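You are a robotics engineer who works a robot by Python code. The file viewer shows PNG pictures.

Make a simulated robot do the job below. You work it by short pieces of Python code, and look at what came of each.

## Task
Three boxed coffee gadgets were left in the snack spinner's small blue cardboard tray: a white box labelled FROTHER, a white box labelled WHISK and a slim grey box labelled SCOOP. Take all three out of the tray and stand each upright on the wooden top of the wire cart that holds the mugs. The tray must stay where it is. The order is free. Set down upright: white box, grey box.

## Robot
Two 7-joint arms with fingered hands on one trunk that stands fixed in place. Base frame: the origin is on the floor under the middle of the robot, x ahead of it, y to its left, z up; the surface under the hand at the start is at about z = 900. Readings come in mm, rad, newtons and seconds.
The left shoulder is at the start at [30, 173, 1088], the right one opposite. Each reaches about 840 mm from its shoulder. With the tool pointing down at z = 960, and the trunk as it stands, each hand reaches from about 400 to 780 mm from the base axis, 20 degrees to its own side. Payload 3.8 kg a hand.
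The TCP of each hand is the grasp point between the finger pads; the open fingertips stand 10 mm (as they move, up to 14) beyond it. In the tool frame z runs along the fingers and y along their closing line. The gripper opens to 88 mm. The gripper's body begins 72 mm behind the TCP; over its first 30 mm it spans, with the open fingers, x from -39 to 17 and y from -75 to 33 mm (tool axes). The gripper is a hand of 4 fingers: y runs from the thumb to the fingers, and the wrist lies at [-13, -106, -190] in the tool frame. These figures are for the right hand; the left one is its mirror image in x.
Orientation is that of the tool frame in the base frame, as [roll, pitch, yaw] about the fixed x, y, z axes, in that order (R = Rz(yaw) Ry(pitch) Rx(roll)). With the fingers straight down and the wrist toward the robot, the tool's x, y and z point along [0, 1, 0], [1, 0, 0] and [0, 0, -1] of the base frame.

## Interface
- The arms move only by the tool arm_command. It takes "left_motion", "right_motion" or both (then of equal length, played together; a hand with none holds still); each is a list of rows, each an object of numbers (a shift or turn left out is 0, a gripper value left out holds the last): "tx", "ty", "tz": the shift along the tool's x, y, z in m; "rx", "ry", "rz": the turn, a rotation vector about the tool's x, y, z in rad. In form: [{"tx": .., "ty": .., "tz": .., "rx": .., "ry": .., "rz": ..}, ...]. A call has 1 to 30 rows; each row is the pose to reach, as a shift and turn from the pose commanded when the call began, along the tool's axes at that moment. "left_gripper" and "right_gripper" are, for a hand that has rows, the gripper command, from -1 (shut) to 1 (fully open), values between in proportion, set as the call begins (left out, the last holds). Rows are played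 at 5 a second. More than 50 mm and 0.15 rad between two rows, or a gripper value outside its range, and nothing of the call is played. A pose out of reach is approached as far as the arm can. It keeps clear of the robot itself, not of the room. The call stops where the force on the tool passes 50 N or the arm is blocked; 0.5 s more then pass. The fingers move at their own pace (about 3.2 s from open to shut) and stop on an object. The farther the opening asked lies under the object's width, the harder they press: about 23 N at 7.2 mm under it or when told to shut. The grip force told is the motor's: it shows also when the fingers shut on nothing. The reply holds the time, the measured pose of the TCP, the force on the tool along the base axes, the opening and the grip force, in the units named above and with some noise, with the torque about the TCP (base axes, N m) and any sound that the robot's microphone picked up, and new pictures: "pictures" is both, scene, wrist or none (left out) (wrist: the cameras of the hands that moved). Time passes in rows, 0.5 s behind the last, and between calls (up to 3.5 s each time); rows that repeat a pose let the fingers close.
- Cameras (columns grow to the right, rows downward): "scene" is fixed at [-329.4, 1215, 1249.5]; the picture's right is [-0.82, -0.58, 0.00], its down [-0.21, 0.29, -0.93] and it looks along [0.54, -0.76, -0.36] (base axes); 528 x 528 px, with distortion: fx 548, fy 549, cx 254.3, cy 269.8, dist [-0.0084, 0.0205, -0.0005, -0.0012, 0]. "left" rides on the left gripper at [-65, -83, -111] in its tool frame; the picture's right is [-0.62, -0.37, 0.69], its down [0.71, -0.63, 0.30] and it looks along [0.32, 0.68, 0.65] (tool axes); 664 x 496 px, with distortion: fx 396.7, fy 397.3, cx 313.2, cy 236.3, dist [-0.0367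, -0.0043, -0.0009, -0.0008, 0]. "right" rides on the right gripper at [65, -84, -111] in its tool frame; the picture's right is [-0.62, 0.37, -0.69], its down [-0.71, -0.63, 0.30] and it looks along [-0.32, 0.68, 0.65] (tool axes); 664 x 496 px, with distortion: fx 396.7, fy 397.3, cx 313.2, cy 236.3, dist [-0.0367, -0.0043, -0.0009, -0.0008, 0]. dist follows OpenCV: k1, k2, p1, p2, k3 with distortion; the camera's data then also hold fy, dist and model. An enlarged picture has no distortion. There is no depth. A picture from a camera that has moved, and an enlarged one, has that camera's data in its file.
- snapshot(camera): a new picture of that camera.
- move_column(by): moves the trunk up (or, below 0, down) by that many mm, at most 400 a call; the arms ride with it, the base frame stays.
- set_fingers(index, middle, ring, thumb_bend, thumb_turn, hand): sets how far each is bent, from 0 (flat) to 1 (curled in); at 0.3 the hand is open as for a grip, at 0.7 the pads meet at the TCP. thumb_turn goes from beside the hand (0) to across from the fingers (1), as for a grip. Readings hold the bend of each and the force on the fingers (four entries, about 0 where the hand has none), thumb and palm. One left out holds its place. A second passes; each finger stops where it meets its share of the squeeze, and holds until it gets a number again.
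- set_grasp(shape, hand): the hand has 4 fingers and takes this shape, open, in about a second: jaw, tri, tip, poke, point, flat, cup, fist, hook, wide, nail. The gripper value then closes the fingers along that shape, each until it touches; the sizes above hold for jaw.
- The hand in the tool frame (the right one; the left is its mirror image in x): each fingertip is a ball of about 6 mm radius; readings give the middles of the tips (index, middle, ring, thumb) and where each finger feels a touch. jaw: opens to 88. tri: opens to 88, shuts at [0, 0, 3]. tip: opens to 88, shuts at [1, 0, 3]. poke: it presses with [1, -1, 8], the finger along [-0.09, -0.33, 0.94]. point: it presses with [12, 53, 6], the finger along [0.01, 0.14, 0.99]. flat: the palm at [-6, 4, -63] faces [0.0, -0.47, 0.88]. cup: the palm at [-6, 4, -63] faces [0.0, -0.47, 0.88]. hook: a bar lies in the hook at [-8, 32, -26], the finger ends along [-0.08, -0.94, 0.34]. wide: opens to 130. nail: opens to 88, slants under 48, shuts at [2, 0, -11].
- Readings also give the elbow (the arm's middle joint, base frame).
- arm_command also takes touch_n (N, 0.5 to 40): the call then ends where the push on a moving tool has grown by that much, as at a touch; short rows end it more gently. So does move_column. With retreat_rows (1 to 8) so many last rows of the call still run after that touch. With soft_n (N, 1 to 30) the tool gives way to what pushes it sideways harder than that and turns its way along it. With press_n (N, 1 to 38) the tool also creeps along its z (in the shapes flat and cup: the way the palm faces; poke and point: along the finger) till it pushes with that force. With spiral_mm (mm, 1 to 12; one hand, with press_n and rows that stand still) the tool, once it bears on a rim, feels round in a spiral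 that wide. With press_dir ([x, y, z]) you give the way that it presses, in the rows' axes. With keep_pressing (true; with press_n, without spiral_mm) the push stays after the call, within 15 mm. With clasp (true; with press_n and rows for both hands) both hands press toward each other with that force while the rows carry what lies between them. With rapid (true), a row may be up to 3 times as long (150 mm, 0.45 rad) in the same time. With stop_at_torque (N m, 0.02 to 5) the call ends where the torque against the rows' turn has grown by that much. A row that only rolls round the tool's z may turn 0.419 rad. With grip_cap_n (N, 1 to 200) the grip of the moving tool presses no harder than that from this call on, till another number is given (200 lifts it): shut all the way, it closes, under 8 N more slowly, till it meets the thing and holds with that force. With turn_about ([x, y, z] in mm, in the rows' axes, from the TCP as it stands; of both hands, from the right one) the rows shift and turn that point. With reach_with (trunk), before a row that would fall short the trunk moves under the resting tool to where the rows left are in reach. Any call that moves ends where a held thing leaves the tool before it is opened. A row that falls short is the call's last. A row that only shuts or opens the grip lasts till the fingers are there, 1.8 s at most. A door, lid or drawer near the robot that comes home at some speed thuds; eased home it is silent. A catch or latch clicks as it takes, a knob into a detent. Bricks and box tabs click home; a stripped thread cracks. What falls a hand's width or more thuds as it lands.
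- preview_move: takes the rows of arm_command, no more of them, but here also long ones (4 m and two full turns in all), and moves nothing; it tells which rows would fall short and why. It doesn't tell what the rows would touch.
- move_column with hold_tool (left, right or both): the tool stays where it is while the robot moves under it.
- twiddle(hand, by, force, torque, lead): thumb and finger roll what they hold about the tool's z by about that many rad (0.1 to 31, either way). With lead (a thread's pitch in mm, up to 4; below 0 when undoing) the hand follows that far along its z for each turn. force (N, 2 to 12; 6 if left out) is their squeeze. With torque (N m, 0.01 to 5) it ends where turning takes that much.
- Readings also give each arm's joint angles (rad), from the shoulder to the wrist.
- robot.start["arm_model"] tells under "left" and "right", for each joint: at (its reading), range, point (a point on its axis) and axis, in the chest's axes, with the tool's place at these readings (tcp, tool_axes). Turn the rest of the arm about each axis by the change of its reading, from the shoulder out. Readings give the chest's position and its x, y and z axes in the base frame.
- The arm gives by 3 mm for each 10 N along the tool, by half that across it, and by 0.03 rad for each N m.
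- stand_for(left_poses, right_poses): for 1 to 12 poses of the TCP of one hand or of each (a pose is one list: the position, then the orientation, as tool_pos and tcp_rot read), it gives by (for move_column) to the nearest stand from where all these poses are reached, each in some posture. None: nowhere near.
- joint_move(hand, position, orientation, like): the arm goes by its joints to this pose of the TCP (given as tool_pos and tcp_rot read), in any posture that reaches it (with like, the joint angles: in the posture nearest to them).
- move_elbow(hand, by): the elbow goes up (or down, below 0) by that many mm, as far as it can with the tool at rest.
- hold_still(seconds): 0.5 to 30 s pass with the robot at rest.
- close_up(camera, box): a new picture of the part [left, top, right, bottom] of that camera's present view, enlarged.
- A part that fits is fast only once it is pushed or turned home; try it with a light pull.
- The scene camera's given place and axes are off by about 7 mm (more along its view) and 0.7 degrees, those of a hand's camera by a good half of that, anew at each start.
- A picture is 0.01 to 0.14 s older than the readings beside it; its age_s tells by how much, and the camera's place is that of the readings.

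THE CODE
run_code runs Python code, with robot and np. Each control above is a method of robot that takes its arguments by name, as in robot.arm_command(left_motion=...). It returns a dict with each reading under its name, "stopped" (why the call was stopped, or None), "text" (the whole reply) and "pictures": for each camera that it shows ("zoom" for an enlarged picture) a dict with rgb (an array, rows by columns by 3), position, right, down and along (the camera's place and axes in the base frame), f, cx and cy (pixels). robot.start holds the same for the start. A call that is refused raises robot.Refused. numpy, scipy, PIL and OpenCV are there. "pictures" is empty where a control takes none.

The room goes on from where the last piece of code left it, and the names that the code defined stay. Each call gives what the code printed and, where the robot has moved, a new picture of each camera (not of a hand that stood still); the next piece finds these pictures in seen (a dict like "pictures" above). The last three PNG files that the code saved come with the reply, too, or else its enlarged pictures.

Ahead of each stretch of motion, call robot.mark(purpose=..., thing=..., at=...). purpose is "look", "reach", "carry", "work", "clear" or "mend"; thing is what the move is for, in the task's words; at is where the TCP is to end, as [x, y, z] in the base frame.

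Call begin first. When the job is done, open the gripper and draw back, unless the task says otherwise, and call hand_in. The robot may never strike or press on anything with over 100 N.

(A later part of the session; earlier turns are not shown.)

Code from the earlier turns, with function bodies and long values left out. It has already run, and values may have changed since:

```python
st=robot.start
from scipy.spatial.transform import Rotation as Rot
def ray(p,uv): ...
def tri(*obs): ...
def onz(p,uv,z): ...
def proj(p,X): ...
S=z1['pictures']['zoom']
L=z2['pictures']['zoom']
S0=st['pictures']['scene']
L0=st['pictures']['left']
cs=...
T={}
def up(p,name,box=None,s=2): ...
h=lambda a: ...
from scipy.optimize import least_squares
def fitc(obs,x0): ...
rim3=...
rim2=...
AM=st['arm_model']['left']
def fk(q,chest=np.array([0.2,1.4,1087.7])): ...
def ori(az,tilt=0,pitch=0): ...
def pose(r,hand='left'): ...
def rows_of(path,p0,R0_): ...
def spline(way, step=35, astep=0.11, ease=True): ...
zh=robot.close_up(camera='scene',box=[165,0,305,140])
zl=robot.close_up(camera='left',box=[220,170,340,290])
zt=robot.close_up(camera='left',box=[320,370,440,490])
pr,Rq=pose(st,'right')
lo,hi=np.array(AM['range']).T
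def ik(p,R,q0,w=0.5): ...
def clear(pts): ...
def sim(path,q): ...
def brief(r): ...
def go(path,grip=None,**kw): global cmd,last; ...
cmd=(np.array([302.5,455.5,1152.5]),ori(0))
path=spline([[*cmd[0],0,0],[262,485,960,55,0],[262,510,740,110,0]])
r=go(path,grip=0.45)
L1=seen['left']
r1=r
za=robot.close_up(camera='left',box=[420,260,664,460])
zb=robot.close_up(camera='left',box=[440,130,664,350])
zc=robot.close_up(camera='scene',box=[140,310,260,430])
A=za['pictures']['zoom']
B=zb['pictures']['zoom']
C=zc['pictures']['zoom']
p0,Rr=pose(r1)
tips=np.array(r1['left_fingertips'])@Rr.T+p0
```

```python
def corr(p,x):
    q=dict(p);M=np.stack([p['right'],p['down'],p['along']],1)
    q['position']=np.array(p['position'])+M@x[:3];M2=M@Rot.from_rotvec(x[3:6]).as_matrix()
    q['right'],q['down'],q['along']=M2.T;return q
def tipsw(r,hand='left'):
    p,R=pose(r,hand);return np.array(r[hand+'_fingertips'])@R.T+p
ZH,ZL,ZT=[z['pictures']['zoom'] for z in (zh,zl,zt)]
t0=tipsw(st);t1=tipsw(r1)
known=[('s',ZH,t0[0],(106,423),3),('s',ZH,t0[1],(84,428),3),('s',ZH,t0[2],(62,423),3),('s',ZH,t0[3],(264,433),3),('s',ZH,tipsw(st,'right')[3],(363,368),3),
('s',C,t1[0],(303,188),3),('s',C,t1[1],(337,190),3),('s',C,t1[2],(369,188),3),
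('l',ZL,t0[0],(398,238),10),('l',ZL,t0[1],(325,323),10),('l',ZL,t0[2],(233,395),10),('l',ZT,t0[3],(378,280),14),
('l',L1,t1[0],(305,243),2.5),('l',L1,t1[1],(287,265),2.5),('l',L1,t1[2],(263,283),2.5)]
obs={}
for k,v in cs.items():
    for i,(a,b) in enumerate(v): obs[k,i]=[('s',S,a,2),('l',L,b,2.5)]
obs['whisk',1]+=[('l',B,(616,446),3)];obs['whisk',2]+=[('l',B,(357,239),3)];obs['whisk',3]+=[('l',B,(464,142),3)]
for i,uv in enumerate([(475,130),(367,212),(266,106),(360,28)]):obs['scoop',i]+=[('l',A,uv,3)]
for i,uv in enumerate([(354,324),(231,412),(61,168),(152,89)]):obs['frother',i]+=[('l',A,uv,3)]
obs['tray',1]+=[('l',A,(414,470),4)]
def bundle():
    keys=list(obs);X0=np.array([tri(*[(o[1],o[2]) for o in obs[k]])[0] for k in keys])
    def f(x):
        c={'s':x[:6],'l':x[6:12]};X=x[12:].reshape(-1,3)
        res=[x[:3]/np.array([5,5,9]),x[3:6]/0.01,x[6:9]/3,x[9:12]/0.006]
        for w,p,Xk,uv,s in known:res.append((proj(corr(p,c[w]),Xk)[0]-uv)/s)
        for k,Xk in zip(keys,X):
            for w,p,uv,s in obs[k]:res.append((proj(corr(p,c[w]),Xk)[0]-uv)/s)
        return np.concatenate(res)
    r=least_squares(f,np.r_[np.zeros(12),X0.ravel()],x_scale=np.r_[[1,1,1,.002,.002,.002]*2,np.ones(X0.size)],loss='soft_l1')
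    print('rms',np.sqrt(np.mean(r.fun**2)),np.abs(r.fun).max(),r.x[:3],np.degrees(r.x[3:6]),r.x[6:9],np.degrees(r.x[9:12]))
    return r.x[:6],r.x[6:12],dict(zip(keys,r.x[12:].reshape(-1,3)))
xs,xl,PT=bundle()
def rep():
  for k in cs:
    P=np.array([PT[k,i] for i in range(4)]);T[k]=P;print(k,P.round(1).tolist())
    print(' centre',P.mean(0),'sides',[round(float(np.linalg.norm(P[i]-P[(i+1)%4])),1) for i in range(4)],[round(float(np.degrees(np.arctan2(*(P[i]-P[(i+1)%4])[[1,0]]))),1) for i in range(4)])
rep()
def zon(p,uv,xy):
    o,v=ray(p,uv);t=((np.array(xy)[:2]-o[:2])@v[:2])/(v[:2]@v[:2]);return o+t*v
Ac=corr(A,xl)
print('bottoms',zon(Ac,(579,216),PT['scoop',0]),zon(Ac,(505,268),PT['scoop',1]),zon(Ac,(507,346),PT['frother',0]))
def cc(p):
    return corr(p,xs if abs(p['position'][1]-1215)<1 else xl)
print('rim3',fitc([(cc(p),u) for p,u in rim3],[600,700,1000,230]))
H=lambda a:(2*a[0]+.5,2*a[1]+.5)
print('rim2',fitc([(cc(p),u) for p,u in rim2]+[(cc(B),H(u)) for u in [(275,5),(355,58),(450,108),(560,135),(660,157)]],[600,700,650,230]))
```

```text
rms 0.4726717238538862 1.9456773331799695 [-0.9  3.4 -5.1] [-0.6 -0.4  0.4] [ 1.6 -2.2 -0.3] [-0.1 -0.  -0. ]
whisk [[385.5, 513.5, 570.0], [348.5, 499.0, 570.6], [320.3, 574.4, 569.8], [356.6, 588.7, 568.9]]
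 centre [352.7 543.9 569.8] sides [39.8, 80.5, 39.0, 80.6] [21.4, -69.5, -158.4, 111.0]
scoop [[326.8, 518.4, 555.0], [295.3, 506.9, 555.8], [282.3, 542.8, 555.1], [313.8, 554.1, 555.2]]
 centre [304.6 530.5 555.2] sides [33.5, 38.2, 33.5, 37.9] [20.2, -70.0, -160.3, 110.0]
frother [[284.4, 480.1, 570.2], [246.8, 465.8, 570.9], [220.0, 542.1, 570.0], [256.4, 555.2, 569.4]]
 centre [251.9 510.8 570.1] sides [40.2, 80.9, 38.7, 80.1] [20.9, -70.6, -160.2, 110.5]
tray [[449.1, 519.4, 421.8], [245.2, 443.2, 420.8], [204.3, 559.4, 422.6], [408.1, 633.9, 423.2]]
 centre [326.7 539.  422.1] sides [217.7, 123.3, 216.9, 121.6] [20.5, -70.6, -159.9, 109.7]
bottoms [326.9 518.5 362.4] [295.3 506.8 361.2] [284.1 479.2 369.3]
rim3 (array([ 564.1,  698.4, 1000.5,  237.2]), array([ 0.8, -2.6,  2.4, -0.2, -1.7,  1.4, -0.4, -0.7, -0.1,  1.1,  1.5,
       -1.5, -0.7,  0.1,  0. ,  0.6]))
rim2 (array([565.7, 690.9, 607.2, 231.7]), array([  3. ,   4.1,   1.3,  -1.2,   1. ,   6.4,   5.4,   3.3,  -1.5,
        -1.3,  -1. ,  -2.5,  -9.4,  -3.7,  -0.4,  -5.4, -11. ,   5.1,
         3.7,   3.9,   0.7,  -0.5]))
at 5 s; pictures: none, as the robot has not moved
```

```python
U=np.array([np.cos(np.radians(20)),np.sin(np.radians(20)),0]);V=np.array([-U[1],U[0],0])
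g=T['scoop'].mean(0)+8.5*U
path=spline([[*cmd[0],110,0],[g[0]-6,g[1]-2.5,650,110,0],[g[0],g[1],592,110,0]],step=28)
r=go(path)
r2=r
zd=robot.close_up(camera='scene',box=[140,360,250,470]);D=zd['pictures']['zoom']
print(tipsw(r2),proj(cc(D),tipsw(r2)))
```

```text
stopped None
time_s 6.8
left_tool_pos [310.5, 531.7, 590.2]
left_tcp_rot [3.139, -0.002, -2.792]
left_ft_force [-0.4, 0.4, -0.4]
left_ft_torque [-0.01, 0.04, 0.01]
left_finger_gap 62.9
left_gripper_force 0.1
left_bend [0.41, 0.41, 0.41, 0.41, 0.99]
left_finger forces [0.0, 0.0, 0.0, 0.1, 0.0, 0.0]
left_fingertips [[-4.5, 38.3, 3.0], [8.6, 37.3, 2.5], [23.0, 38.0, -0.2], [-0.2, -38.6, 2.9]]
left_joint angles [1.321, 1.438, 0.693, 1.503, 0.85, -1.283, -0.592]
left_elbow [132.0, 463.7, 998.3]
chest position [0.3, 1.5, 1087.6]
{"left joints allow a turn about the tool's z of": [3.316, -1.571]}
[[301.6 569.2 587.3]
 [289.6 563.8 587.8]
 [275.9 559.5 590.5]
 [323.9 495.5 587.2]] [[221.7 266.9]
 [252.4 269.4]
 [284.6 270.3]
 [297.2 163.8]]
at 7 s; pictures: scene, left, 020_zoom.png
```

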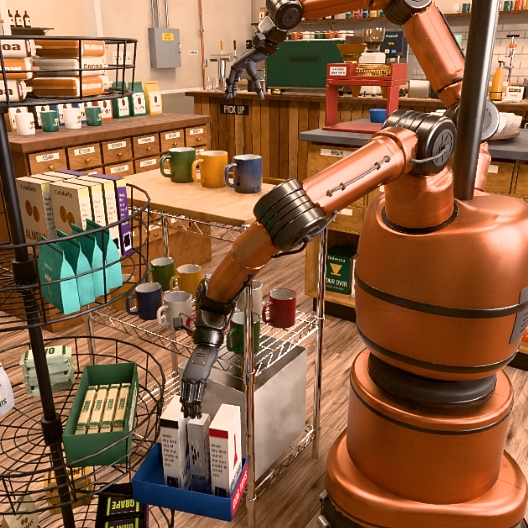

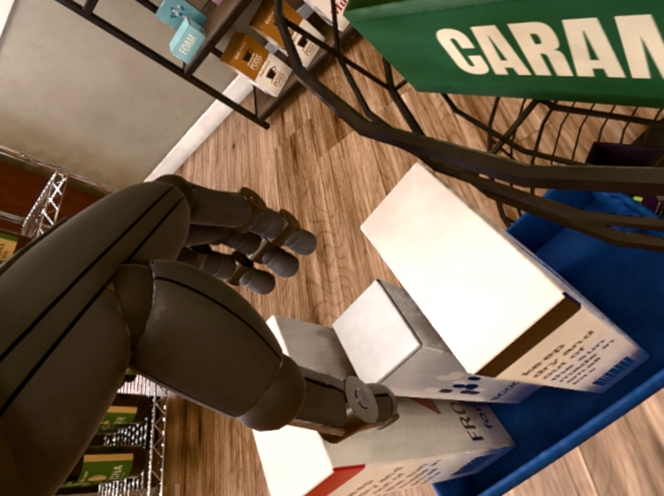

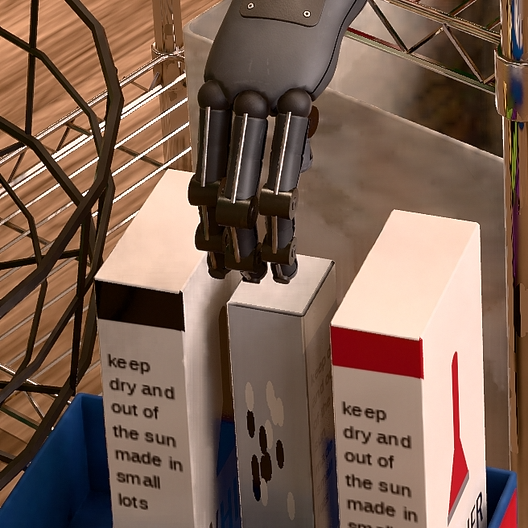

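```python
L2=seen['left']
ze=robot.close_up(camera='left',box=[230,150,600,430]);E=ze['pictures']['zoom']
for k in ['whisk','scoop','frother']:print(k,proj(cc(E),T[k]).round().tolist(),proj(cc(L2),T[k]).round().tolist())
print(proj(cc(E),tipsw(r2)))
```

```text
whisk [[584.0, 259.0], [410.0, 404.0], [220.0, 140.0], [322.0, 27.0]] [[561.0, 297.0], [463.0, 381.0], [355.0, 230.0], [414.0, 164.0]]
scoop [[327.0, 347.0], [230.0, 431.0], [172.0, 310.0], [250.0, 231.0]] [[416.0, 349.0], [360.0, 397.0], [327.0, 328.0], [372.0, 282.0]]
frother [[176.0, 567.0], [69.0, 656.0], [0.0, 369.0], [72.0, 291.0]] [[329.0, 473.0], [268.0, 522.0], [228.0, 362.0], [269.0, 317.0]]
[[127.3 169.1]
 [ 97.2 205.7]
 [ 57.4 238. ]
 [256.1 451.8]]
at 7 s; pictures: 022_zoom.png
```

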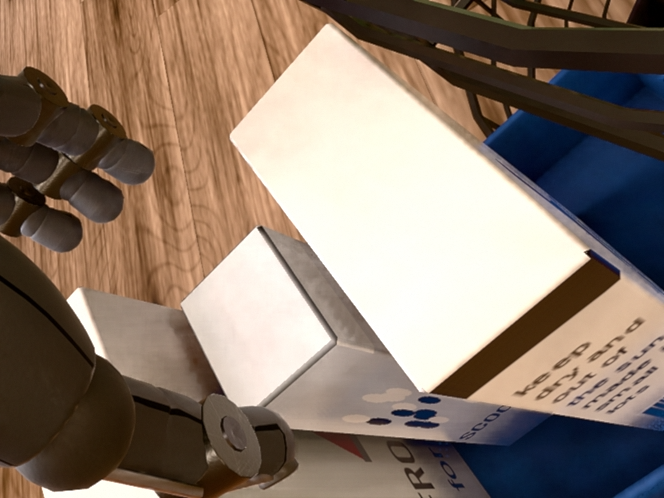

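```python
t2=tipsw(r2)
known+=[('l',E,t2[0],(131,162),3),('l',E,t2[1],(101,199),3),('l',E,t2[2],(61,230),3),('s',D,t2[0],(219,264),2),('s',D,t2[1],(252,267),2),('s',D,t2[2],(283,267),2)]
for i,uv in enumerate([(591,254),(421,397),(228,135),(332,21)]):obs['whisk',i]+=[('l',E,uv,2.5)]
for i,uv in [(0,(337,342)),(2,(180,305)),(3,(260,225))]:obs['scoop',i]+=[('l',E,uv,2.5)]
obs['frother',3]+=[('l',E,(80,287),2.5)]
xs,xl,PT=bundle();rep()
p0,Rr=pose(r2)
for k in ['whisk','scoop','frother']:print(k,((T[k]-p0)@Rr).round(1).tolist())
print(cmd[0],p0)
rimE=[(cc(L2),H(u)) for u in [(277,10),(292,65),(330,103),(372,128),(450,153),(520,174),(620,188)]]
print('rim2',fitc([(cc(p),u) for p,u in rim2[:9]]+[(cc(B),H(u)) for u in [(275,5),(355,58),(450,108),(560,135),(660,157)]]+rimE,[600,700,650,230]))
```

```text
rms 0.6499123273122093 2.6214613634564046 [-0.6  0.3 -7. ] [-0.8 -0.4  0.3] [ 0.8 -0.2 -2.6] [ 0.2  0.  -0.1]
whisk [[386.4, 512.8, 567.4], [349.1, 498.2, 567.6], [320.8, 574.5, 567.9], [357.9, 589.1, 566.7]]
 centre [353.5 543.6 567.4] sides [40.0, 81.4, 39.8, 81.5] [21.3, -69.7, -158.5, 110.5]
scoop [[327.3, 517.8, 552.0], [295.3, 506.1, 553.6], [282.4, 542.5, 552.8], [314.4, 554.1, 552.5]]
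 centre [304.8 530.1 552.7] sides [34.1, 38.6, 34.0, 38.5] [20.1, -70.5, -160.2, 109.5]
frother [[284.2, 479.1, 568.1], [246.3, 464.7, 569.2], [219.5, 541.6, 568.5], [256.3, 555.1, 567.5]]
 centre [251.6 510.1 568.3] sides [40.5, 81.5, 39.1, 80.9] [20.9, -70.8, -159.9, 110.2]
tray [[450.7, 518.1, 417.4], [245.1, 442.1, 417.8], [204.3, 558.6, 419.4], [409.4, 633.1, 419.2]]
 centre [327.4 538.  418.5] sides [219.2, 123.5, 218.2, 122.3] [20.3, -70.7, -160.0, 109.7]
whisk [[-64.9, -43.8, 22.6], [-24.8, -44.7, 22.4], [-24.4, 36.6, 22.3], [-64.2, 37.6, 23.5]]
scoop [[-11.1, -18.9, 38.1], [23.0, -18.9, 36.6], [22.6, 19.7, 37.5], [-11.4, 19.6, 37.7]]
frother [[42.7, -40.4, 22.0], [83.2, -41.0, 21.1], [82.0, 40.4, 21.9], [42.9, 40.5, 22.9]]
[312.6 533.4 592. ] [310.5 531.7 590.2]
rim2 (array([559.1, 695.8, 610.5, 231.9]), array([ 0.3,  2. , -0.2, -2.4, -0.4,  4.5,  3.1,  0.8, -3.9, -0.5, -0.4,
        1.1, -0.9, -1.3,  0.2,  0.8, -1.1, -1.3, -1.7,  0.4,  1. ]))
at 7 s; pictures: none, as the robot has not moved
```

```python
tgt=cmd[0]+2.7*U+0.4*V+[0,0,-61]
path=spline([[*cmd[0],110,0],[*(tgt+[0,0,40]),110,0],[*tgt,110,0]],step=14)
r=go(path)
if not r['stopped']:
    r=go([cmd]*3,grip=-1,grip_cap_n=12)
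rg=r
zf=robot.close_up(camera='scene',box=[130,360,270,500])
```

```text
stopped None
time_s 8.6
left_tool_pos [315.1, 533.1, 529.6]
left_tcp_rot [3.139, -0.002, -2.792]
left_ft_force [-0.6, 0.2, -0.3]
left_ft_torque [-0.04, 0.01, 0.01]
left_finger_gap 62.9
left_gripper_force 0.2
left_bend [0.41, 0.41, 0.41, 0.41, 0.99]
left_finger forces [0.0, 0.0, 0.0, 0.0, 0.1, 0.0]
left_fingertips [[-4.5, 38.3, 3.0], [8.6, 37.3, 2.5], [23.0, 38.0, -0.2], [-0.2, -38.6, 2.9]]
left_joint angles [1.272, 1.606, 0.656, 1.25, 0.805, -1.187, -0.63]
left_elbow [144.0, 441.2, 946.5]
chest position [0.3, 1.5, 1087.9]
{"left joints allow a turn about the tool's z of": [2.793, -0.873]}
stopped None
time_s 10.6
left_tool_pos [315.1, 533.3, 529.7]
left_tcp_rot [3.139, -0.002, -2.792]
left_ft_force [-0.3, 0.2, -0.6]
left_ft_torque [0.07, -0.03, 0.02]
left_finger_gap 34.3
left_gripper_force 11.6
left_bend [0.56, 0.56, 0.57, 0.55, 1.0]
left_finger forces [6.3, 3.6, 2.1, 0.1, 12.0, 0.1]
left_fingertips [[-5.3, 22.1, 2.9], [8.9, 21.8, 3.2], [23.6, 21.0, -0.9], [-0.5, -25.0, 2.5]]
left_joint angles [1.272, 1.606, 0.656, 1.25, 0.805, -1.187, -0.63]
left_elbow [144.0, 441.2, 946.5]
chest position [0.3, 1.5, 1087.9]
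{'left_mean force': [-0.08, -0.15, 0.08], 'left_touch': [[-4.7, 18.0, 3.1], [8.3, 17.5, 2.4], [22.7, 16.7, -0.3], [-1.1, -22.0, 2.3]], 'right_mean force': [0.17, 0.05, 0.04], "left joints allow a turn about the tool's z of": [2.793, -0.873]}
at 11 s; pictures: scene, left, 025_zoom.png
```

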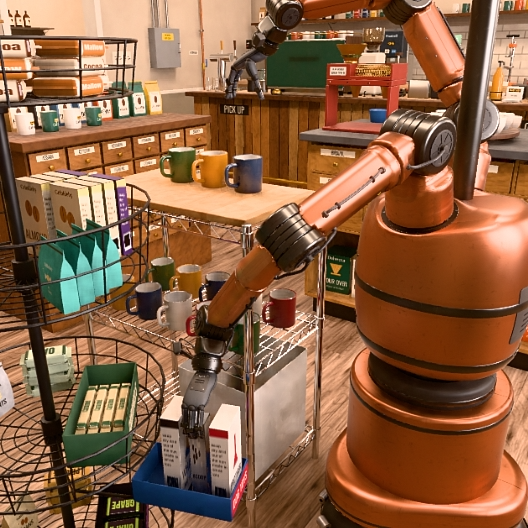

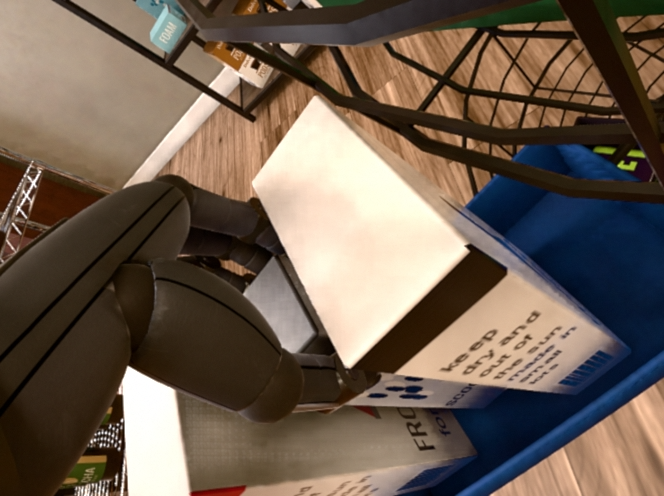

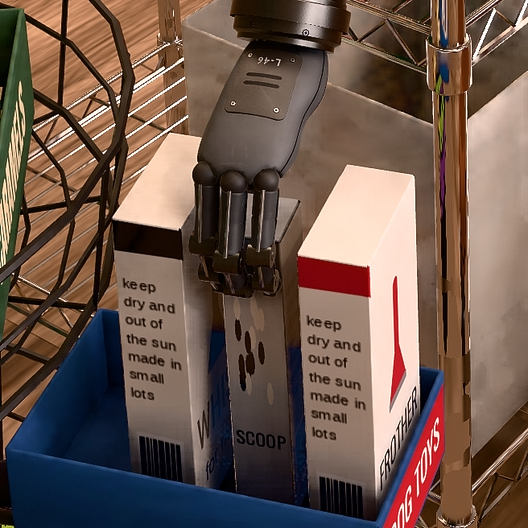

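```python
Lg=seen['left']
print('board corner',tri((cc(S0),h((494,441))),(cc(L0),h((1322,287)))),'post',tri((cc(S0),h((493,452))),(cc(L0),h((1312,345)))))
for n,p,uv in [('S board nl',S0,(494,441)),('S board nr',S0,(636,383)),('S edge',S0,(260,396)),('L edge',L0,(740,0)),('L edge',L0,(1322,287))]:
    print(n,onz(cc(p),h(uv),900))
c=cmd[0]
path=spline([[*c,110,0],[*(c+[0,0,80]),110,0],[*(c-12*V+[0,0,232]),110,0]],step=26)
n=len(path)
prr,Rrr=pose(last,'right')
s=np.arange(1,n+1)/n;s=3*s**2-2*s**3
rp=[(prr+k*np.array([-40,-240,15]),Rrr) for k in s]
rm=rows_of(rp,prr,Rrr)
pv=robot.preview_move(left_motion=rows_of(path,*cmd),right_motion=rm);print(pv['text'])
if 'every row is in reach' in pv['text']:
    robot.mark(purpose='carry',thing='grey box labelled SCOOP',at=[640,195,1072])
    r=go(path,right_motion=rm);print(r['right_tool_pos'],r['right_elbow'])
    r3=r
    zg=robot.close_up(camera='scene',box=[130,300,270,440]);G=zg['pictures']['zoom']
```

```text
board corner (array([370.1, 263.4, 898.9]), [1.4, 1.4]) post (array([358.1, 282.2, 892.8]), [1.3, 1.3])
S board nl [369.5 266.7 900. ]
S board nr [371.5 -61.3 900. ]
S edge [743.6 271.5 900. ]
L edge [867.9 260.5 900. ]
L edge [368.4 263.1 900. ]
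every row is in reach
left fingertips at the last pose, as now bent (base frame): [[315.0, 545.0, 761.0], [302.0, 540.0, 761.0], [288.0, 534.0, 764.0], [328.0, 500.0, 762.0]]
right fingertips at the last pose, as now bent (base frame): [[507.0, -141.0, 1164.0], [508.0, -155.0, 1163.0], [508.0, -169.0, 1166.0], [408.0, -146.0, 1165.0]]
stopped None
time_s 13.2
left_tool_pos [316.9, 522.0, 762.7]
left_tcp_rot [3.139, 0.0, -2.792]
left_ft_force [-0.2, 0.1, -1.4]
left_ft_torque [-0.02, -0.02, 0.0]
left_finger_gap 34.7
left_gripper_force 11.9
left_bend [0.56, 0.56, 0.56, 0.55, 1.0]
left_finger forces [6.2, 4.1, 1.8, 0.0, 11.9, 0.0]
left_fingertips [[-5.3, 22.1, 2.9], [8.9, 21.8, 3.2], [22.9, 21.9, -0.2], [0.2, -24.8, 2.0]]
left_joint angles [1.4, 1.045, 0.915, 1.899, 1.11, -1.452, -0.627]
left_elbow [107.2, 484.8, 1124.4]
chest position [0.2, 1.4, 1087.8]
{'left_touch': [[-4.5, 17.7, 3.0], [9.6, 18.3, 2.9], [22.8, 16.5, 0.8], [-0.5, -21.1, 1.3]], "left joints allow a turn about the tool's z of": [4.712, -4.363], "right joints allow a turn about the tool's z of": [2.094, -2.443]}
[457.9, -145.9, 1164.6] [74.3, -269.7, 1394.1]
at 13 s; pictures: scene, right, left, 029_zoom.png
```

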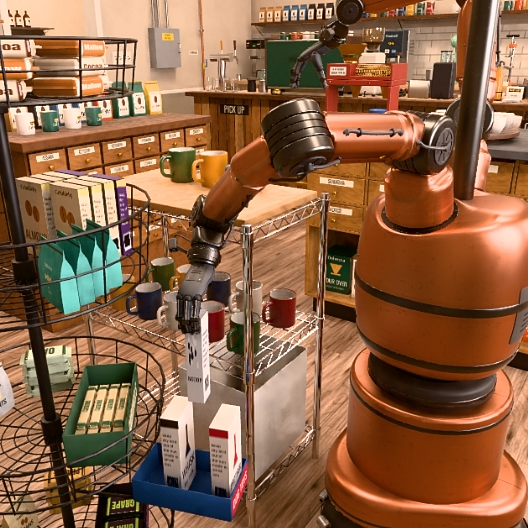

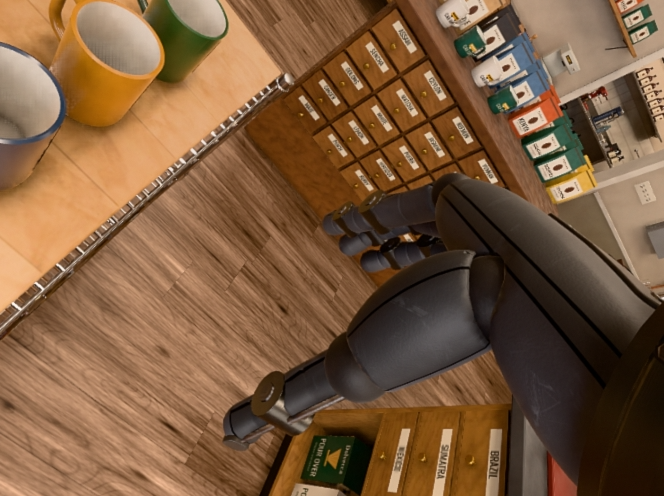

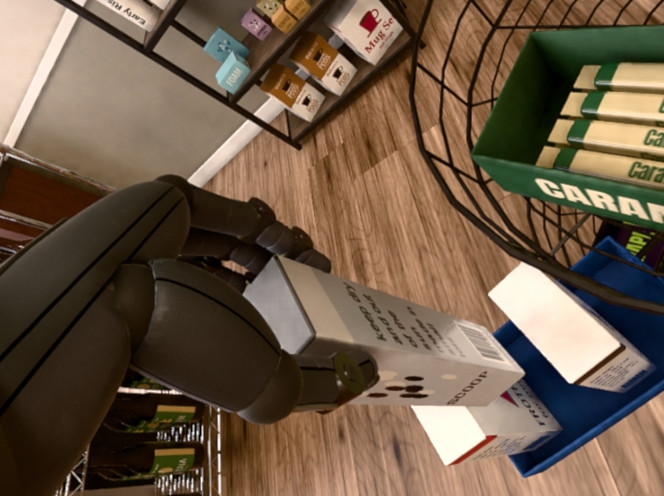

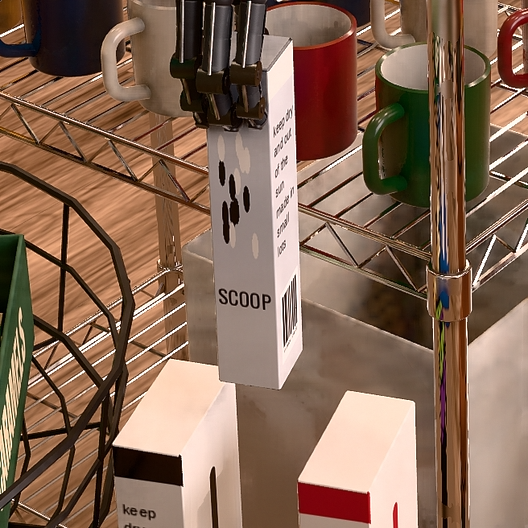

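```python
L3=seen['left']
p0,Rr=pose(r3)
sg=np.array([[-1,-1],[1,-1],[1,1],[-1,1]])
def boxfit(ob,p0,Rr,x0,dims,sgn=sg):
    # x: top centre (tool), rotvec, height
    def cor(x,i,b):
        return p0+Rr@(x[:3]+Rot.from_rotvec(x[3:6]).as_matrix()@np.r_[sgn[i]*np.array(dims)/2,b*x[6]])
    def f(x): return np.concatenate([proj(cc(p),cor(x,i,b))[0]-uv for p,i,b,uv in ob])
    r=least_squares(f,x0);print('top',r.x[:3],'rot deg',np.degrees(r.x[3:6]),'h',r.x[6],'res',r.fun);return r.x
bx=boxfit([(G,3,1,(220,380)),(G,2,1,(280,390)),(G,1,1,(303,345)),(G,1,0,(293,39)),(L3,0,1,(525,374)),(L3,3,1,(485,327)),(L3,1,1,(485,406)),(L3,0,0,(319,333)),(L3,3,0,(276,255))],p0,Rr,[9,-2,-24,0,0,0,190],(34,38.5))
path=spline([[*cmd[0],110,0],[285,480,900,85,0],[300,435,1070,45,0],[400,320,1135,22,0],[560,215,1130,8,0],[640,195,1100,0,0]],step=36,astep=0.12)
print(len(path))
q=sim(path,last['left_joint angles'])
def chk(path,drop):
    out=[]
    for p,R in path:
        pts=np.array([[-65,-83,-111],[-13,62,0],[31,62,0],[-13,62,-60],[31,62,-60]])@R.T+p
        rr=np.linalg.norm(pts[:,:2]-[562,697],axis=1)-237
        b=p-[0,0,drop];d=np.linalg.norm(np.maximum(np.maximum(np.array([345,-80,0])-b,b-np.array([980,295,902])),0))
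        out.append((int(p[2]),int(rr[0]),int(rr[1:].min()),int(d)))
    print('z,cam-spinner,finger-spinner,boxbottom-cart',out)
chk(path,168)
print(robot.preview_move(left_motion=rows_of(path,*cmd))['text'])
```

```text
top [  8.5  -2.8 -22.6] rot deg [-0.1 -0.6 -2.5] h 187.63550821348952 res [-0.6 -0.4 -0.  -1.8 -1.6  2.7 -1.3  0.5 -0.1  0.1 -1.7  1.   0.5  1.8
 -1.   0.6  0.6 -0.1]
25
0 [314.8 519.5 774.8] [1.42, 1.01, 0.93, 1.95, 1.11, -1.45, -0.64] el [ 101.5  487.3 1137.3] clr (121, 97) 0.0
3 [288.6 491.1 862.9] [1.61, 0.71, 1.12, 2.26, 1.16, -1.32, -0.78] el [  53.2  465.  1230.9] clr (156, 148) 0.0
6 [286.5 467.1 956.1] [2.05, 0.45, 1.61, 2.39, 1.32, -1.05, -1.15] el [  -2.5  405.9 1313.2] clr (215, 176) 0.0
9 [ 294.8  447.2 1043.4] [2.25, 0.73, 2.13, 2.33, 1.53, -1.2, -1.76] el [ -72.6  425.5 1266.4] clr (289, 187) 0.0
12 [ 324.1  400.1 1102.8] [2.16, 0.73, 2.29, 2.24, 1.73, -1.24, -2.06] el [ -56.7  430.8 1267.2] clr (330, 196) 0.0
15 [ 399.8  320.2 1135. ] [1.84, 0.51, 2.13, 2.08, 1.86, -1.13, -2.14] el [  21.4  409.5 1311.7] clr (347, 207) 0.0
18 [ 482.8  255.4 1133.6] [1.2, 0.45, 1.59, 1.88, 1.85, -1.08, -2.16] el [ 113.2  384.1 1321.4] clr (345, 226) 0.0
21 [ 574.7  210.1 1127.7] [0.71, 0.7, 1.32, 1.54, 1.71, -1.19, -2.31] el [ 215.   365.2 1274.3] clr (333, 221) 0.0
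24 [ 640.  195. 1100.] [0.53, 0.9, 1.23, 1.25, 1.66, -1.17, -2.53] el [ 270.1  337.6 1232.9] clr (300, 209) 0.0
z,cam-spinner,finger-spinner,boxbottom-cart [(774, 48, 41, 226), (798, 66, 48, 220), (830, 91, 56, 211), (862, 115, 62, 204), (893, 135, 65, 196), (924, 152, 64, 188), (956, 168, 63, 181), (987, 182, 62, 175), (1016, 195, 63, 168), (1043, 206, 65, 160), (1065, 218, 70, 149), (1084, 230, 73, 134), (1102, 242, 75, 112), (1119, 255, 82, 91), (1130, 267, 94, 78), (1134, 278, 108, 69), (1134, 287, 123, 64), (1134, 297, 140, 64), (1133, 307, 160, 63), (1132, 316, 180, 62), (1130, 323, 199, 60), (1127, 327, 217, 57), (1116, 329, 235, 46), (1105, 330, 248, 35), (1100, 330, 254, 30)]
every row is in reach
left fingertips at the last pose, as now bent (base frame): [[661.0, 189.0, 1098.0], [661.0, 203.0, 1098.0], [661.0, 217.0, 1101.0], [614.0, 194.0, 1099.0]]
at 13 s; pictures: scene
```

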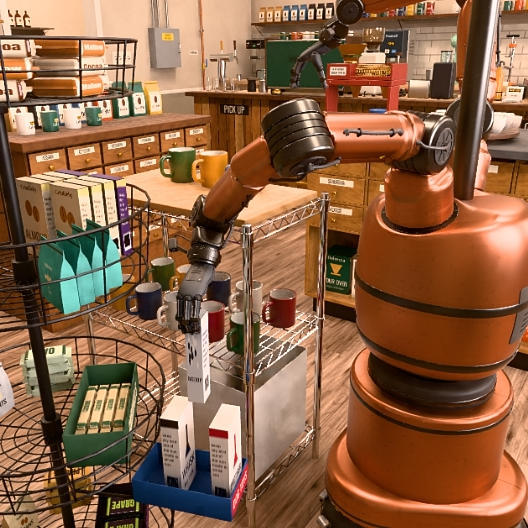

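```python
path=spline([[*cmd[0],110,0],[297,480,900,105,0],[325,425,1080,88,0],[420,315,1130,60,0],[560,210,1125,24,0],[650,182,1082,5,0]],step=36,astep=0.12)
print(len(path));q=sim(path,last['left_joint angles']);chk(path,168)
pv=robot.preview_move(left_motion=rows_of(path,*cmd));print(pv['text'])
if 'every row is in reach' in pv['text']:
    r=go(path);r4=r
    zi=robot.close_up(camera='scene',box=[110,90,240,220]);I=zi['pictures']['zoom']
```

```text
24
0 [315.7 519.7 774.6] [1.41, 1.02, 0.93, 1.93, 1.13, -1.46, -0.62] el [ 104.   487.  1135.2] clr (121, 94) 0.0
3 [298.6 491.1 864.6] [1.51, 0.78, 1.12, 2.15, 1.3, -1.48, -0.65] el [  76.8  470.7 1212.1] clr (149, 129) 0.0
6 [301.4 462.1 972.2] [1.68, 0.52, 1.46, 2.22, 1.56, -1.46, -0.84] el [  47.5  427.  1291.1] clr (210, 154) 0.0
9 [ 321.3  431.2 1071.4] [1.85, 0.46, 1.89, 2.14, 1.72, -1.57, -1.13] el [  24.8  405.5 1315.9] clr (292, 172) 0.0
12 [ 373.9  363.  1118.8] [1.64, 0.39, 1.89, 2.05, 1.8, -1.54, -1.32] el [  56.3  385.  1333.6] clr (331, 206) 0.0
15 [ 449.5  287.8 1129.8] [1.11, 0.45, 1.56, 1.91, 1.73, -1.49, -1.51] el [ 124.4  377.7 1322.7] clr (342, 238) 0.0
18 [ 528.5  226.5 1126.9] [0.77, 0.66, 1.4, 1.7, 1.6, -1.45, -1.79] el [ 199.5  368.8 1285. ] clr (339, 240) 0.0
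21 [ 616.5  189.8 1102.6] [0.56, 0.89, 1.31, 1.39, 1.51, -1.31, -2.21] el [ 265.2  343.1 1234.7] clr (302, 216) 0.0
23 [ 650.  182. 1082.] [0.5, 0.99, 1.29, 1.24, 1.5, -1.25, -2.39] el [ 287.4  328.9 1211.2] clr (281, 213) 0.0
z,cam-spinner,finger-spinner,boxbottom-cart [(774, 44, 42, 226), (797, 54, 50, 220), (831, 69, 60, 210), (864, 83, 67, 201), (897, 95, 72, 191), (933, 107, 74, 182), (972, 117, 73, 172), (1010, 128, 71, 162), (1044, 140, 69, 151), (1071, 153, 68, 138), (1089, 171, 69, 122), (1105, 194, 73, 102), (1118, 221, 82, 83), (1127, 247, 98, 69), (1129, 269, 106, 61), (1129, 289, 118, 59), (1129, 308, 134, 59), (1128, 324, 153, 58), (1126, 336, 174, 56), (1125, 344, 195, 55), (1118, 349, 217, 48), (1102, 350, 239, 32), (1088, 350, 255, 18), (1082, 350, 263, 12)]
every row is in reach
left fingertips at the last pose, as now bent (base frame): [[671.0, 178.0, 1080.0], [670.0, 192.0, 1080.0], [669.0, 206.0, 1083.0], [624.0, 179.0, 1081.0]]
stopped None
time_s 18.6
left_tool_pos [648.7, 180.2, 1082.5]
left_tcp_rot [-3.138, 0.001, 1.66]
left_ft_force [0.6, -0.2, -1.2]
left_ft_torque [-0.01, -0.01, 0.01]
left_finger_gap 33.6
left_gripper_force 11.9
left_bend [0.56, 0.56, 0.57, 0.55, 1.0]
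left_finger forces [5.9, 3.6, 1.9, 0.1, 11.4, 0.0]
left_fingertips [[-4.7, 20.9, 3.1], [9.1, 21.0, 3.3], [23.1, 21.5, 0.4], [0.5, -25.6, 1.1]]
left_joint angles [0.478, 0.941, 1.201, 1.241, 1.573, -1.197, -2.389]
left_elbow [286.4, 322.9, 1227.6]
chest position [0.2, 1.4, 1087.8]
{'left_touch': [[-5.5, 18.3, 2.6], [9.2, 16.7, 2.6], [22.9, 17.3, -0.3], [0.0, -21.9, 1.8]], "left joints allow a turn about the tool's z of": [0.349, -1.222]}
at 19 s; pictures: scene, left, 035_zoom.png
```

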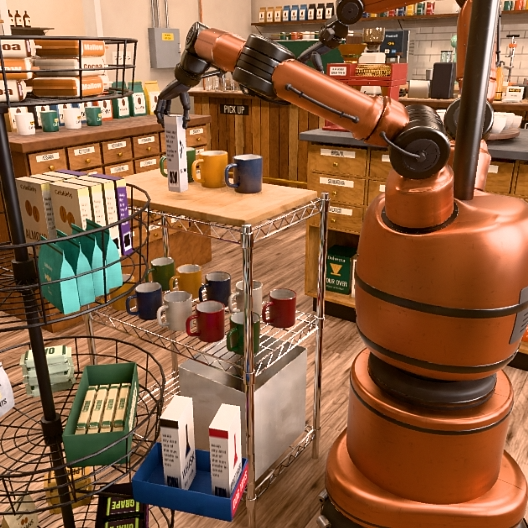

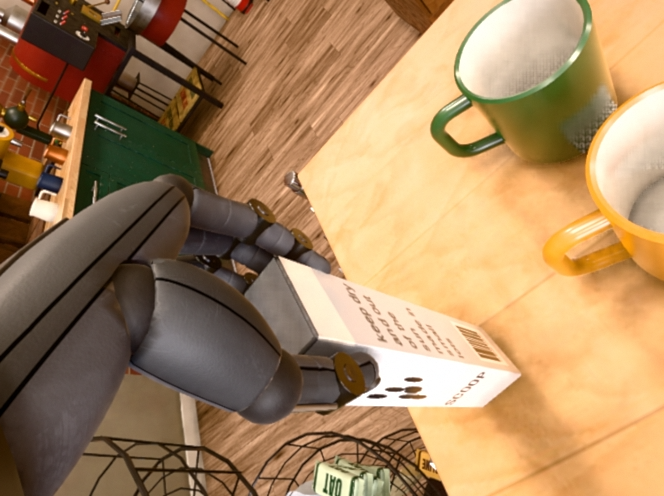

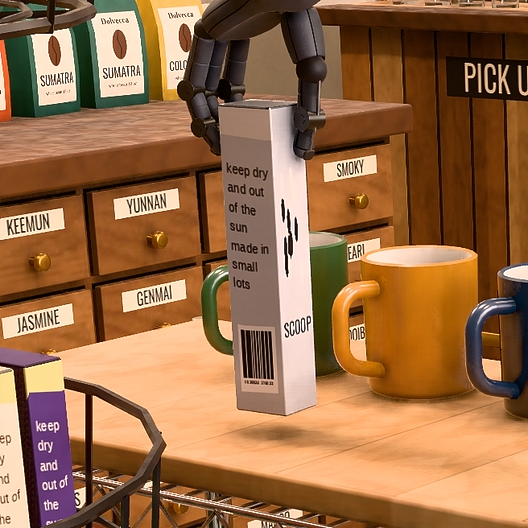

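```python
L4=seen['left'];p0,Rr=pose(r4)
bx=boxfit([(I,2,1,(237,409)),(I,1,1,(285,416)),(I,0,1,(316,405)),(I,2,0,(219,105)),(I,1,0,(268,109)),(L4,0,1,(522,374)),(L4,3,1,(483,328)),(L4,1,1,(483,407)),(L4,0,0,(319,334)),(L4,3,0,(276,256))],p0,Rr,[9,-2,-24,0,0,0,190],(34,38.5))
if np.degrees(np.linalg.norm(bx[3:5]))<2:
    path=[(cmd[0]-[0,0,d],cmd[1]) for d in [4,8,11,13,15,17,19,21,23,25,27]]
    r=go(path,touch_n=2.0)
    zi=robot.close_up(camera='scene',box=[110,90,240,220])
```

```text
top [  9.8  -1.8 -22.7] rot deg [-0.6 -0.1 -2.1] h 189.01544907950358 res [-0.4  0.5  1.   0.2  0.6 -0.2 -1.7  0.2  1.  -0.5  0.3 -0.1 -1.6 -0.2
 -0.1 -0.1 -0.3  1.   0.8 -1.2]
stopped stopped in row 8 (left hand): the force on the tool changed by as much as was asked; the commanded pose now lies on the row's line, as far along as the tool got
time_s 20.8
left_tool_pos [649.5, 180.5, 1066.5]
left_tcp_rot [-3.138, 0.001, 1.661]
left_ft_force [-0.2, 0.3, 0.5]
left_ft_torque [0.02, -0.01, 0.0]
left_finger_gap 34.2
left_gripper_force 11.5
left_bend [0.56, 0.56, 0.57, 0.55, 1.0]
left_finger forces [6.5, 3.3, 2.3, 0.0, 12.0, 0.0]
left_fingertips [[-4.7, 20.9, 3.1], [8.4, 22.8, 3.0], [23.1, 21.5, 0.4], [0.5, -25.6, 1.1]]
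left_joint angles [0.497, 0.951, 1.185, 1.276, 1.555, -1.168, -2.36]
left_elbow [281.6, 328.1, 1215.5]
chest position [0.2, 1.3, 1087.8]
{'left_touch': [[-5.4, 18.2, 3.3], [9.4, 17.4, 3.6], [22.6, 17.0, 0.1], [-0.1, -22.3, 2.4]], "left joints allow a turn about the tool's z of": [0.349, -1.222], 'stopped in row 8 (left hand)': "the force on the tool changed by as much as was asked; the commanded pose now lies on the row's line, as far along as the tool got"}
at 21 s; pictures: scene, left, 038_zoom.png
```

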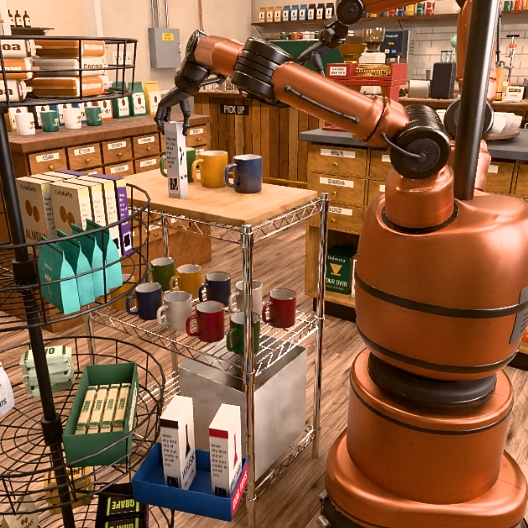

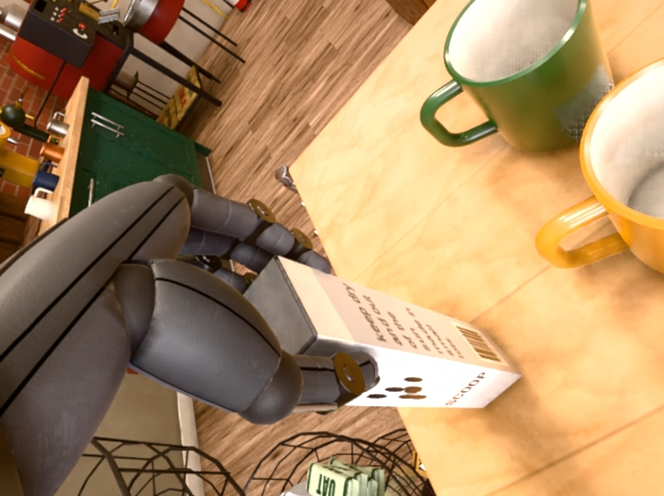

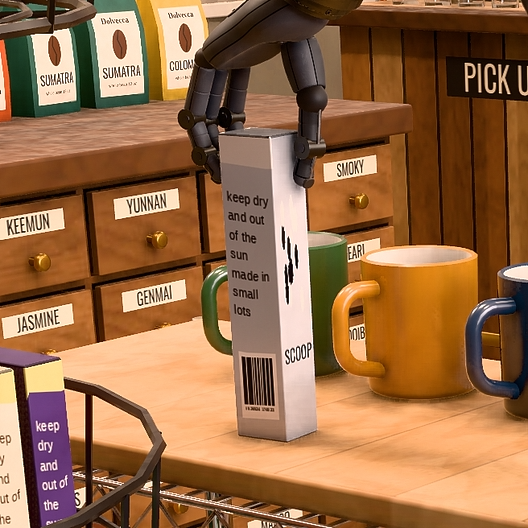

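```python
cmd=(np.array([650,182,1066.0]),ori(5))
robot.mark(purpose='clear',thing='grey box labelled SCOOP',at=[650,182,1130])
c=cmd[0]
path=[cmd]*6+[(c+[0,0,d],cmd[1]) for d in [6,18,34,50,64]]
r=go(path,grip=0.5)
gf=T['frother'].mean(0)-4*V
path=spline([[*cmd[0],5,0],[520,255,1135,10,0],[370,390,1080,16,0],[275,480,930,20,0],[gf[0],gf[1],720,20,0],[gf[0],gf[1],600,20,0]],step=40)
print(len(path));q=sim(path,last['left_joint angles']);chk(path,10)
print(robot.preview_move(left_motion=rows_of(path,*cmd))['text'])
```

```text
stopped None
time_s 24.2
left_tool_pos [650.5, 182.2, 1129.4]
left_tcp_rot [-3.138, 0.001, 1.661]
left_ft_force [0.5, -0.3, 0.2]
left_ft_torque [-0.01, -0.01, 0.02]
left_finger_gap 66.7
left_gripper_force 0.0
left_bend [0.4, 0.4, 0.4, 0.4, 0.99]
left_finger forces [0.0, 0.1, 0.0, 0.0, 0.1, 0.0]
left_fingertips [[-5.2, 38.8, 2.7], [9.0, 39.3, 2.6], [23.6, 39.6, 0.3], [-0.3, -39.1, 2.8]]
left_joint angles [0.412, 0.901, 1.213, 1.115, 1.634, -1.269, -2.482]
left_elbow [280.6, 306.7, 1243.0]
chest position [0.3, 1.3, 1087.8]
{"left joints allow a turn about the tool's z of": [0.349, -1.047]}
25
0 [ 637.4  187.8 1131.2] [0.46, 0.87, 1.23, 1.2, 1.64, -1.26, -2.44] el [ 271.7  321.4 1246.9] clr (306, 224) 0.0
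3 [ 545.7  237.9 1135. ] [0.88, 0.64, 1.42, 1.63, 1.75, -1.18, -2.28] el [ 182.3  383.  1284.6] clr (343, 219) 0.0
6 [ 454.6  308.7 1123.4] [1.48, 0.59, 1.84, 1.94, 1.79, -1.13, -2.28] el [  79.4  426.9 1285.9] clr (335, 184) 0.0
9 [ 375.6  384.8 1083.8] [1.9, 0.8, 2.08, 2.14, 1.71, -1.15, -2.37] el [ -12.4  460.4 1235.7] clr (307, 161) 0.0
12 [ 309.1  446.5 1011.1] [2.16, 1.02, 2.04, 2.28, 1.56, -1.07, -2.49] el [ -91.7  461.8 1177.5] clr (276, 165) 0.0
15 [271.2 484.4 910.1] [2.25, 1.22, 1.79, 2.31, 1.3, -0.96, -2.58] el [-132.1  454.8 1111.2] clr (247, 175) 0.0
18 [256.3 502.2 796.1] [2.24, 1.44, 1.52, 2.21, 1.02, -0.85, -2.67] el [-141.7  444.5 1033.1] clr (238, 179) 0.0
21 [252.9 506.4 679.2] [2.2, 1.65, 1.31, 2.0, 0.8, -0.71, -2.76] el [-131.   425.1  959. ] clr (243, 179) 0.0
24 [252.9 506.4 600. ] [2.15, 1.78, 1.22, 1.79, 0.71, -0.58, -2.82] el [-112.8  410.1  916.5] clr (243, 179) 0.0
z,cam-spinner,finger-spinner,boxbottom-cart [(1131, 344, 254, 219), (1133, 334, 235, 221), (1134, 320, 208, 222), (1134, 306, 183, 222), (1134, 293, 159, 222), (1131, 278, 135, 219), (1123, 264, 111, 211), (1112, 250, 90, 204), (1098, 239, 73, 198), (1083, 231, 60, 193), (1066, 226, 53, 189), (1041, 223, 49, 185), (1011, 222, 49, 184), (977, 222, 51, 188), (943, 222, 54, 195), (910, 222, 55, 203), (873, 222, 56, 211), (835, 222, 57, 219), (796, 222, 58, 225), (756, 222, 59, 229), (717, 222, 59, 230), (679, 222, 59, 230), (640, 222, 59, 230), (613, 222, 59, 230), (600, 222, 59, 230)]
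every row is in reach
left fingertips at the last pose, as now bent (base frame): [[290.0, 514.0, 597.0], [286.0, 527.0, 597.0], [281.0, 540.0, 600.0], [214.0, 492.0, 597.0]]
at 24 s; pictures: scene, left
```

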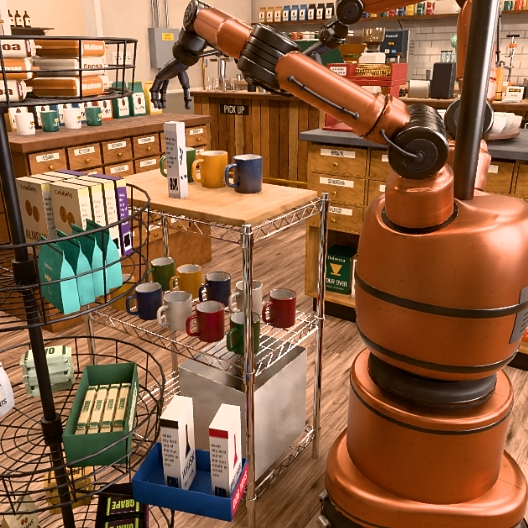

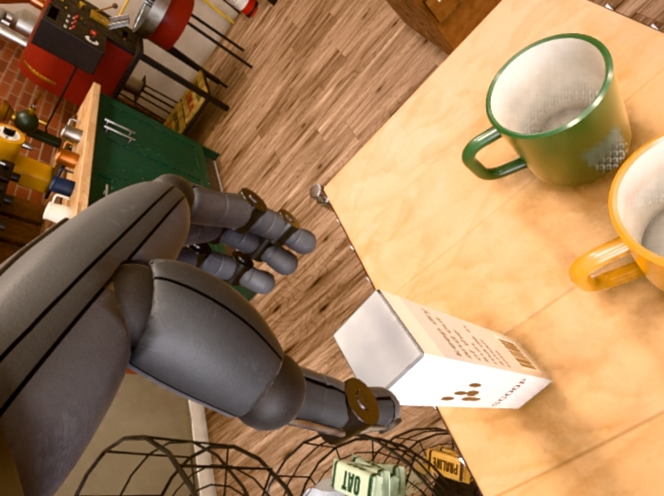

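```python
path=spline([[*cmd[0],5,0],[520,250,1135,12,0],[365,385,1080,18,0],[272,478,930,20,0],[gf[0],gf[1],720,20,0],[gf[0],gf[1],605,20,0]],step=38)
pv=robot.preview_move(left_motion=rows_of(path+[(np.r_[gf[:2],570],ori(20)),(np.r_[gf[:2],540],ori(20))],*cmd));print(len(path),pv['text'])
if 'every row is in reach' in pv['text']:
    robot.mark(purpose='reach',thing='white box labelled FROTHER',at=[float(gf[0]),float(gf[1]),543])
    r=go(path);r5=r
    zj=robot.close_up(camera='scene',box=[150,360,290,500]);J=zj['pictures']['zoom']
    print(proj(cc(J),tipsw(r5)),proj(cc(J),T['frother']))
```

```text
26 every row is in reach
left fingertips at the last pose, as now bent (base frame): [[290.0, 514.0, 537.0], [286.0, 527.0, 537.0], [281.0, 540.0, 540.0], [214.0, 492.0, 537.0]]
stopped None
time_s 30.0
left_tool_pos [251.2, 505.6, 606.1]
left_tcp_rot [-3.14, -0.002, 1.918]
left_ft_force [0.1, -0.8, -0.4]
left_ft_torque [-0.02, -0.03, 0.01]
left_finger_gap 66.7
left_gripper_force 0.0
left_bend [0.4, 0.4, 0.4, 0.4, 0.99]
left_finger forces [0.0, 0.0, 0.0, 0.0, 0.0, 0.1]
left_fingertips [[-5.2, 38.8, 2.7], [9.0, 39.3, 2.6], [23.6, 39.6, 0.3], [-0.3, -39.1, 2.8]]
left_joint angles [2.063, 1.569, 1.038, 1.808, 0.543, -0.443, -2.423]
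left_elbow [-94.5, 446.5, 969.2]
chest position [0.1, 1.4, 1087.5]
{"left joints allow a turn about the tool's z of": [3.142, -6.109]}
[[220.5 138.3]
 [210.5 153. ]
 [200.1 165.1]
 [356.8 165.7]] [[270.4 164.8]
 [340.6 173.7]
 [293.  266.2]
 [221.5 255.6]]
at 30 s; pictures: scene, left, 045_zoom.png
```

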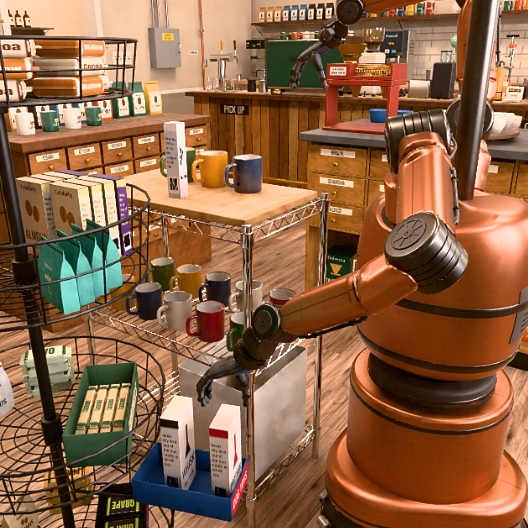

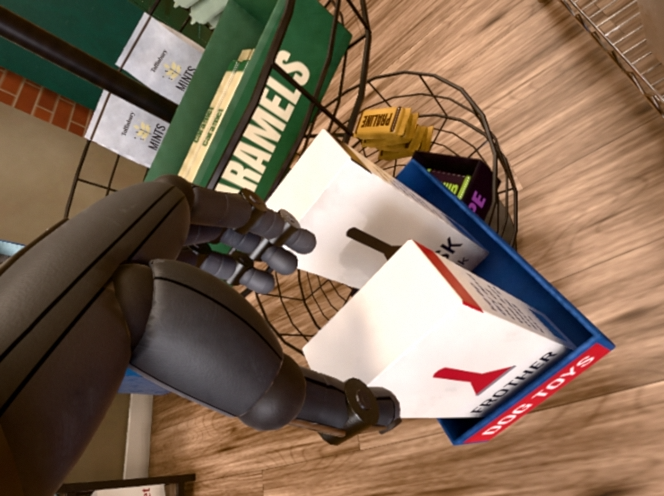

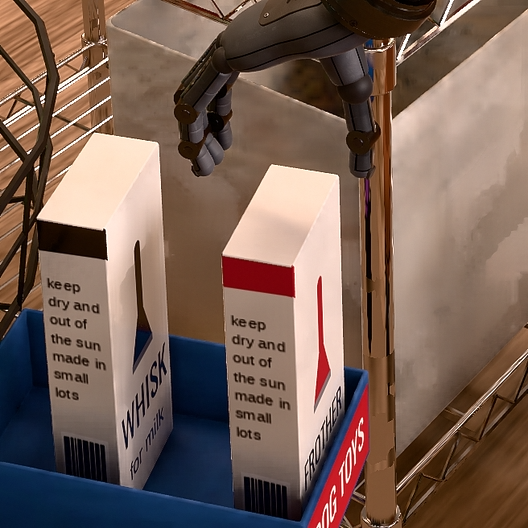

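```python
L5=seen['left']
print(proj(cc(L5),T['frother']),proj(cc(L5),T['whisk']),proj(cc(L5),T['tray']))
t5=tipsw(r5)
known+=[('s',J,t5[2],(204,165),2),('s',J,t5[3],(361,166),2)]
obs['frother',0]+=[('l',L5,(412,239),1.5)];obs['frother',1]+=[('l',L5,(464,304),1.5)];obs['frother',3]+=[('l',L5,(301,349),2)]
obs['whisk',0]+=[('l',L5,(324,128),1.5)];obs['tray',1]+=[('l',L5,(615,346),2)];obs['tray',2]+=[('l',L5,(454,445),2)]
xs,xl,PT=bundle();rep()
p0,Rr=pose(r5)
for k in ['whisk','frother']:print(k,((T[k]-p0)@Rr).round(1).tolist())
print(cmd[0],p0)
```

```text
[[408.8 236.7]
 [463.5 300.1]
 [331.  416. ]
 [302.6 347.2]] [[323.7 128.2]
 [351.6 157.6]
 [268.6 257.1]
 [252.7 221.3]] [[412.3 160.1]
 [601.9 335.6]
 [454.2 443.5]
 [332.3 246.9]]
rms 0.8226489980626728 4.321016774784084 [-1.4 -1.7 -7.1] [-0.9 -0.3  0.3] [ 0.4 -0.8 -1.5] [ 0.   0.1 -0.1]
whisk [[385.9, 513.4, 567.6], [348.7, 498.9, 567.6], [320.4, 574.9, 567.9], [357.2, 589.4, 566.7]]
 centre [353.  544.1 567.5] sides [39.9, 81.1, 39.7, 81.3] [21.3, -69.6, -158.5, 110.6]
scoop [[326.8, 518.3, 552.0], [294.9, 506.5, 553.7], [282.0, 542.9, 552.8], [313.9, 554.5, 552.5]]
 centre [304.4 530.6 552.7] sides [34.1, 38.6, 33.9, 38.4] [20.3, -70.5, -160.1, 109.7]
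frother [[283.6, 479.2, 567.3], [245.8, 465.3, 569.1], [219.2, 541.9, 568.5], [255.9, 555.5, 567.6]]
 centre [251.1 510.5 568.1] sides [40.3, 81.1, 39.2, 81.1] [20.3, -70.8, -159.7, 110.0]
tray [[449.9, 518.8, 417.5], [243.6, 441.1, 416.3], [203.7, 559.1, 419.5], [408.5, 633.8, 419.5]]
 centre [326.4 538.2 418.2] sides [220.4, 124.6, 218.1, 122.3] [20.6, -71.3, -160.0, 109.8]
whisk [[-38.6, 129.3, 38.2], [-39.6, 89.4, 38.2], [41.5, 88.7, 38.1], [42.7, 128.3, 39.3]]
frother [[-35.9, 21.5, 38.7], [-36.1, -18.7, 37.0], [44.9, -17.7, 37.7], [45.2, 21.4, 38.5]]
[252.9 506.4 605. ] [251.2 505.6 606.1]
at 30 s; pictures: none, as the robot has not moved
```

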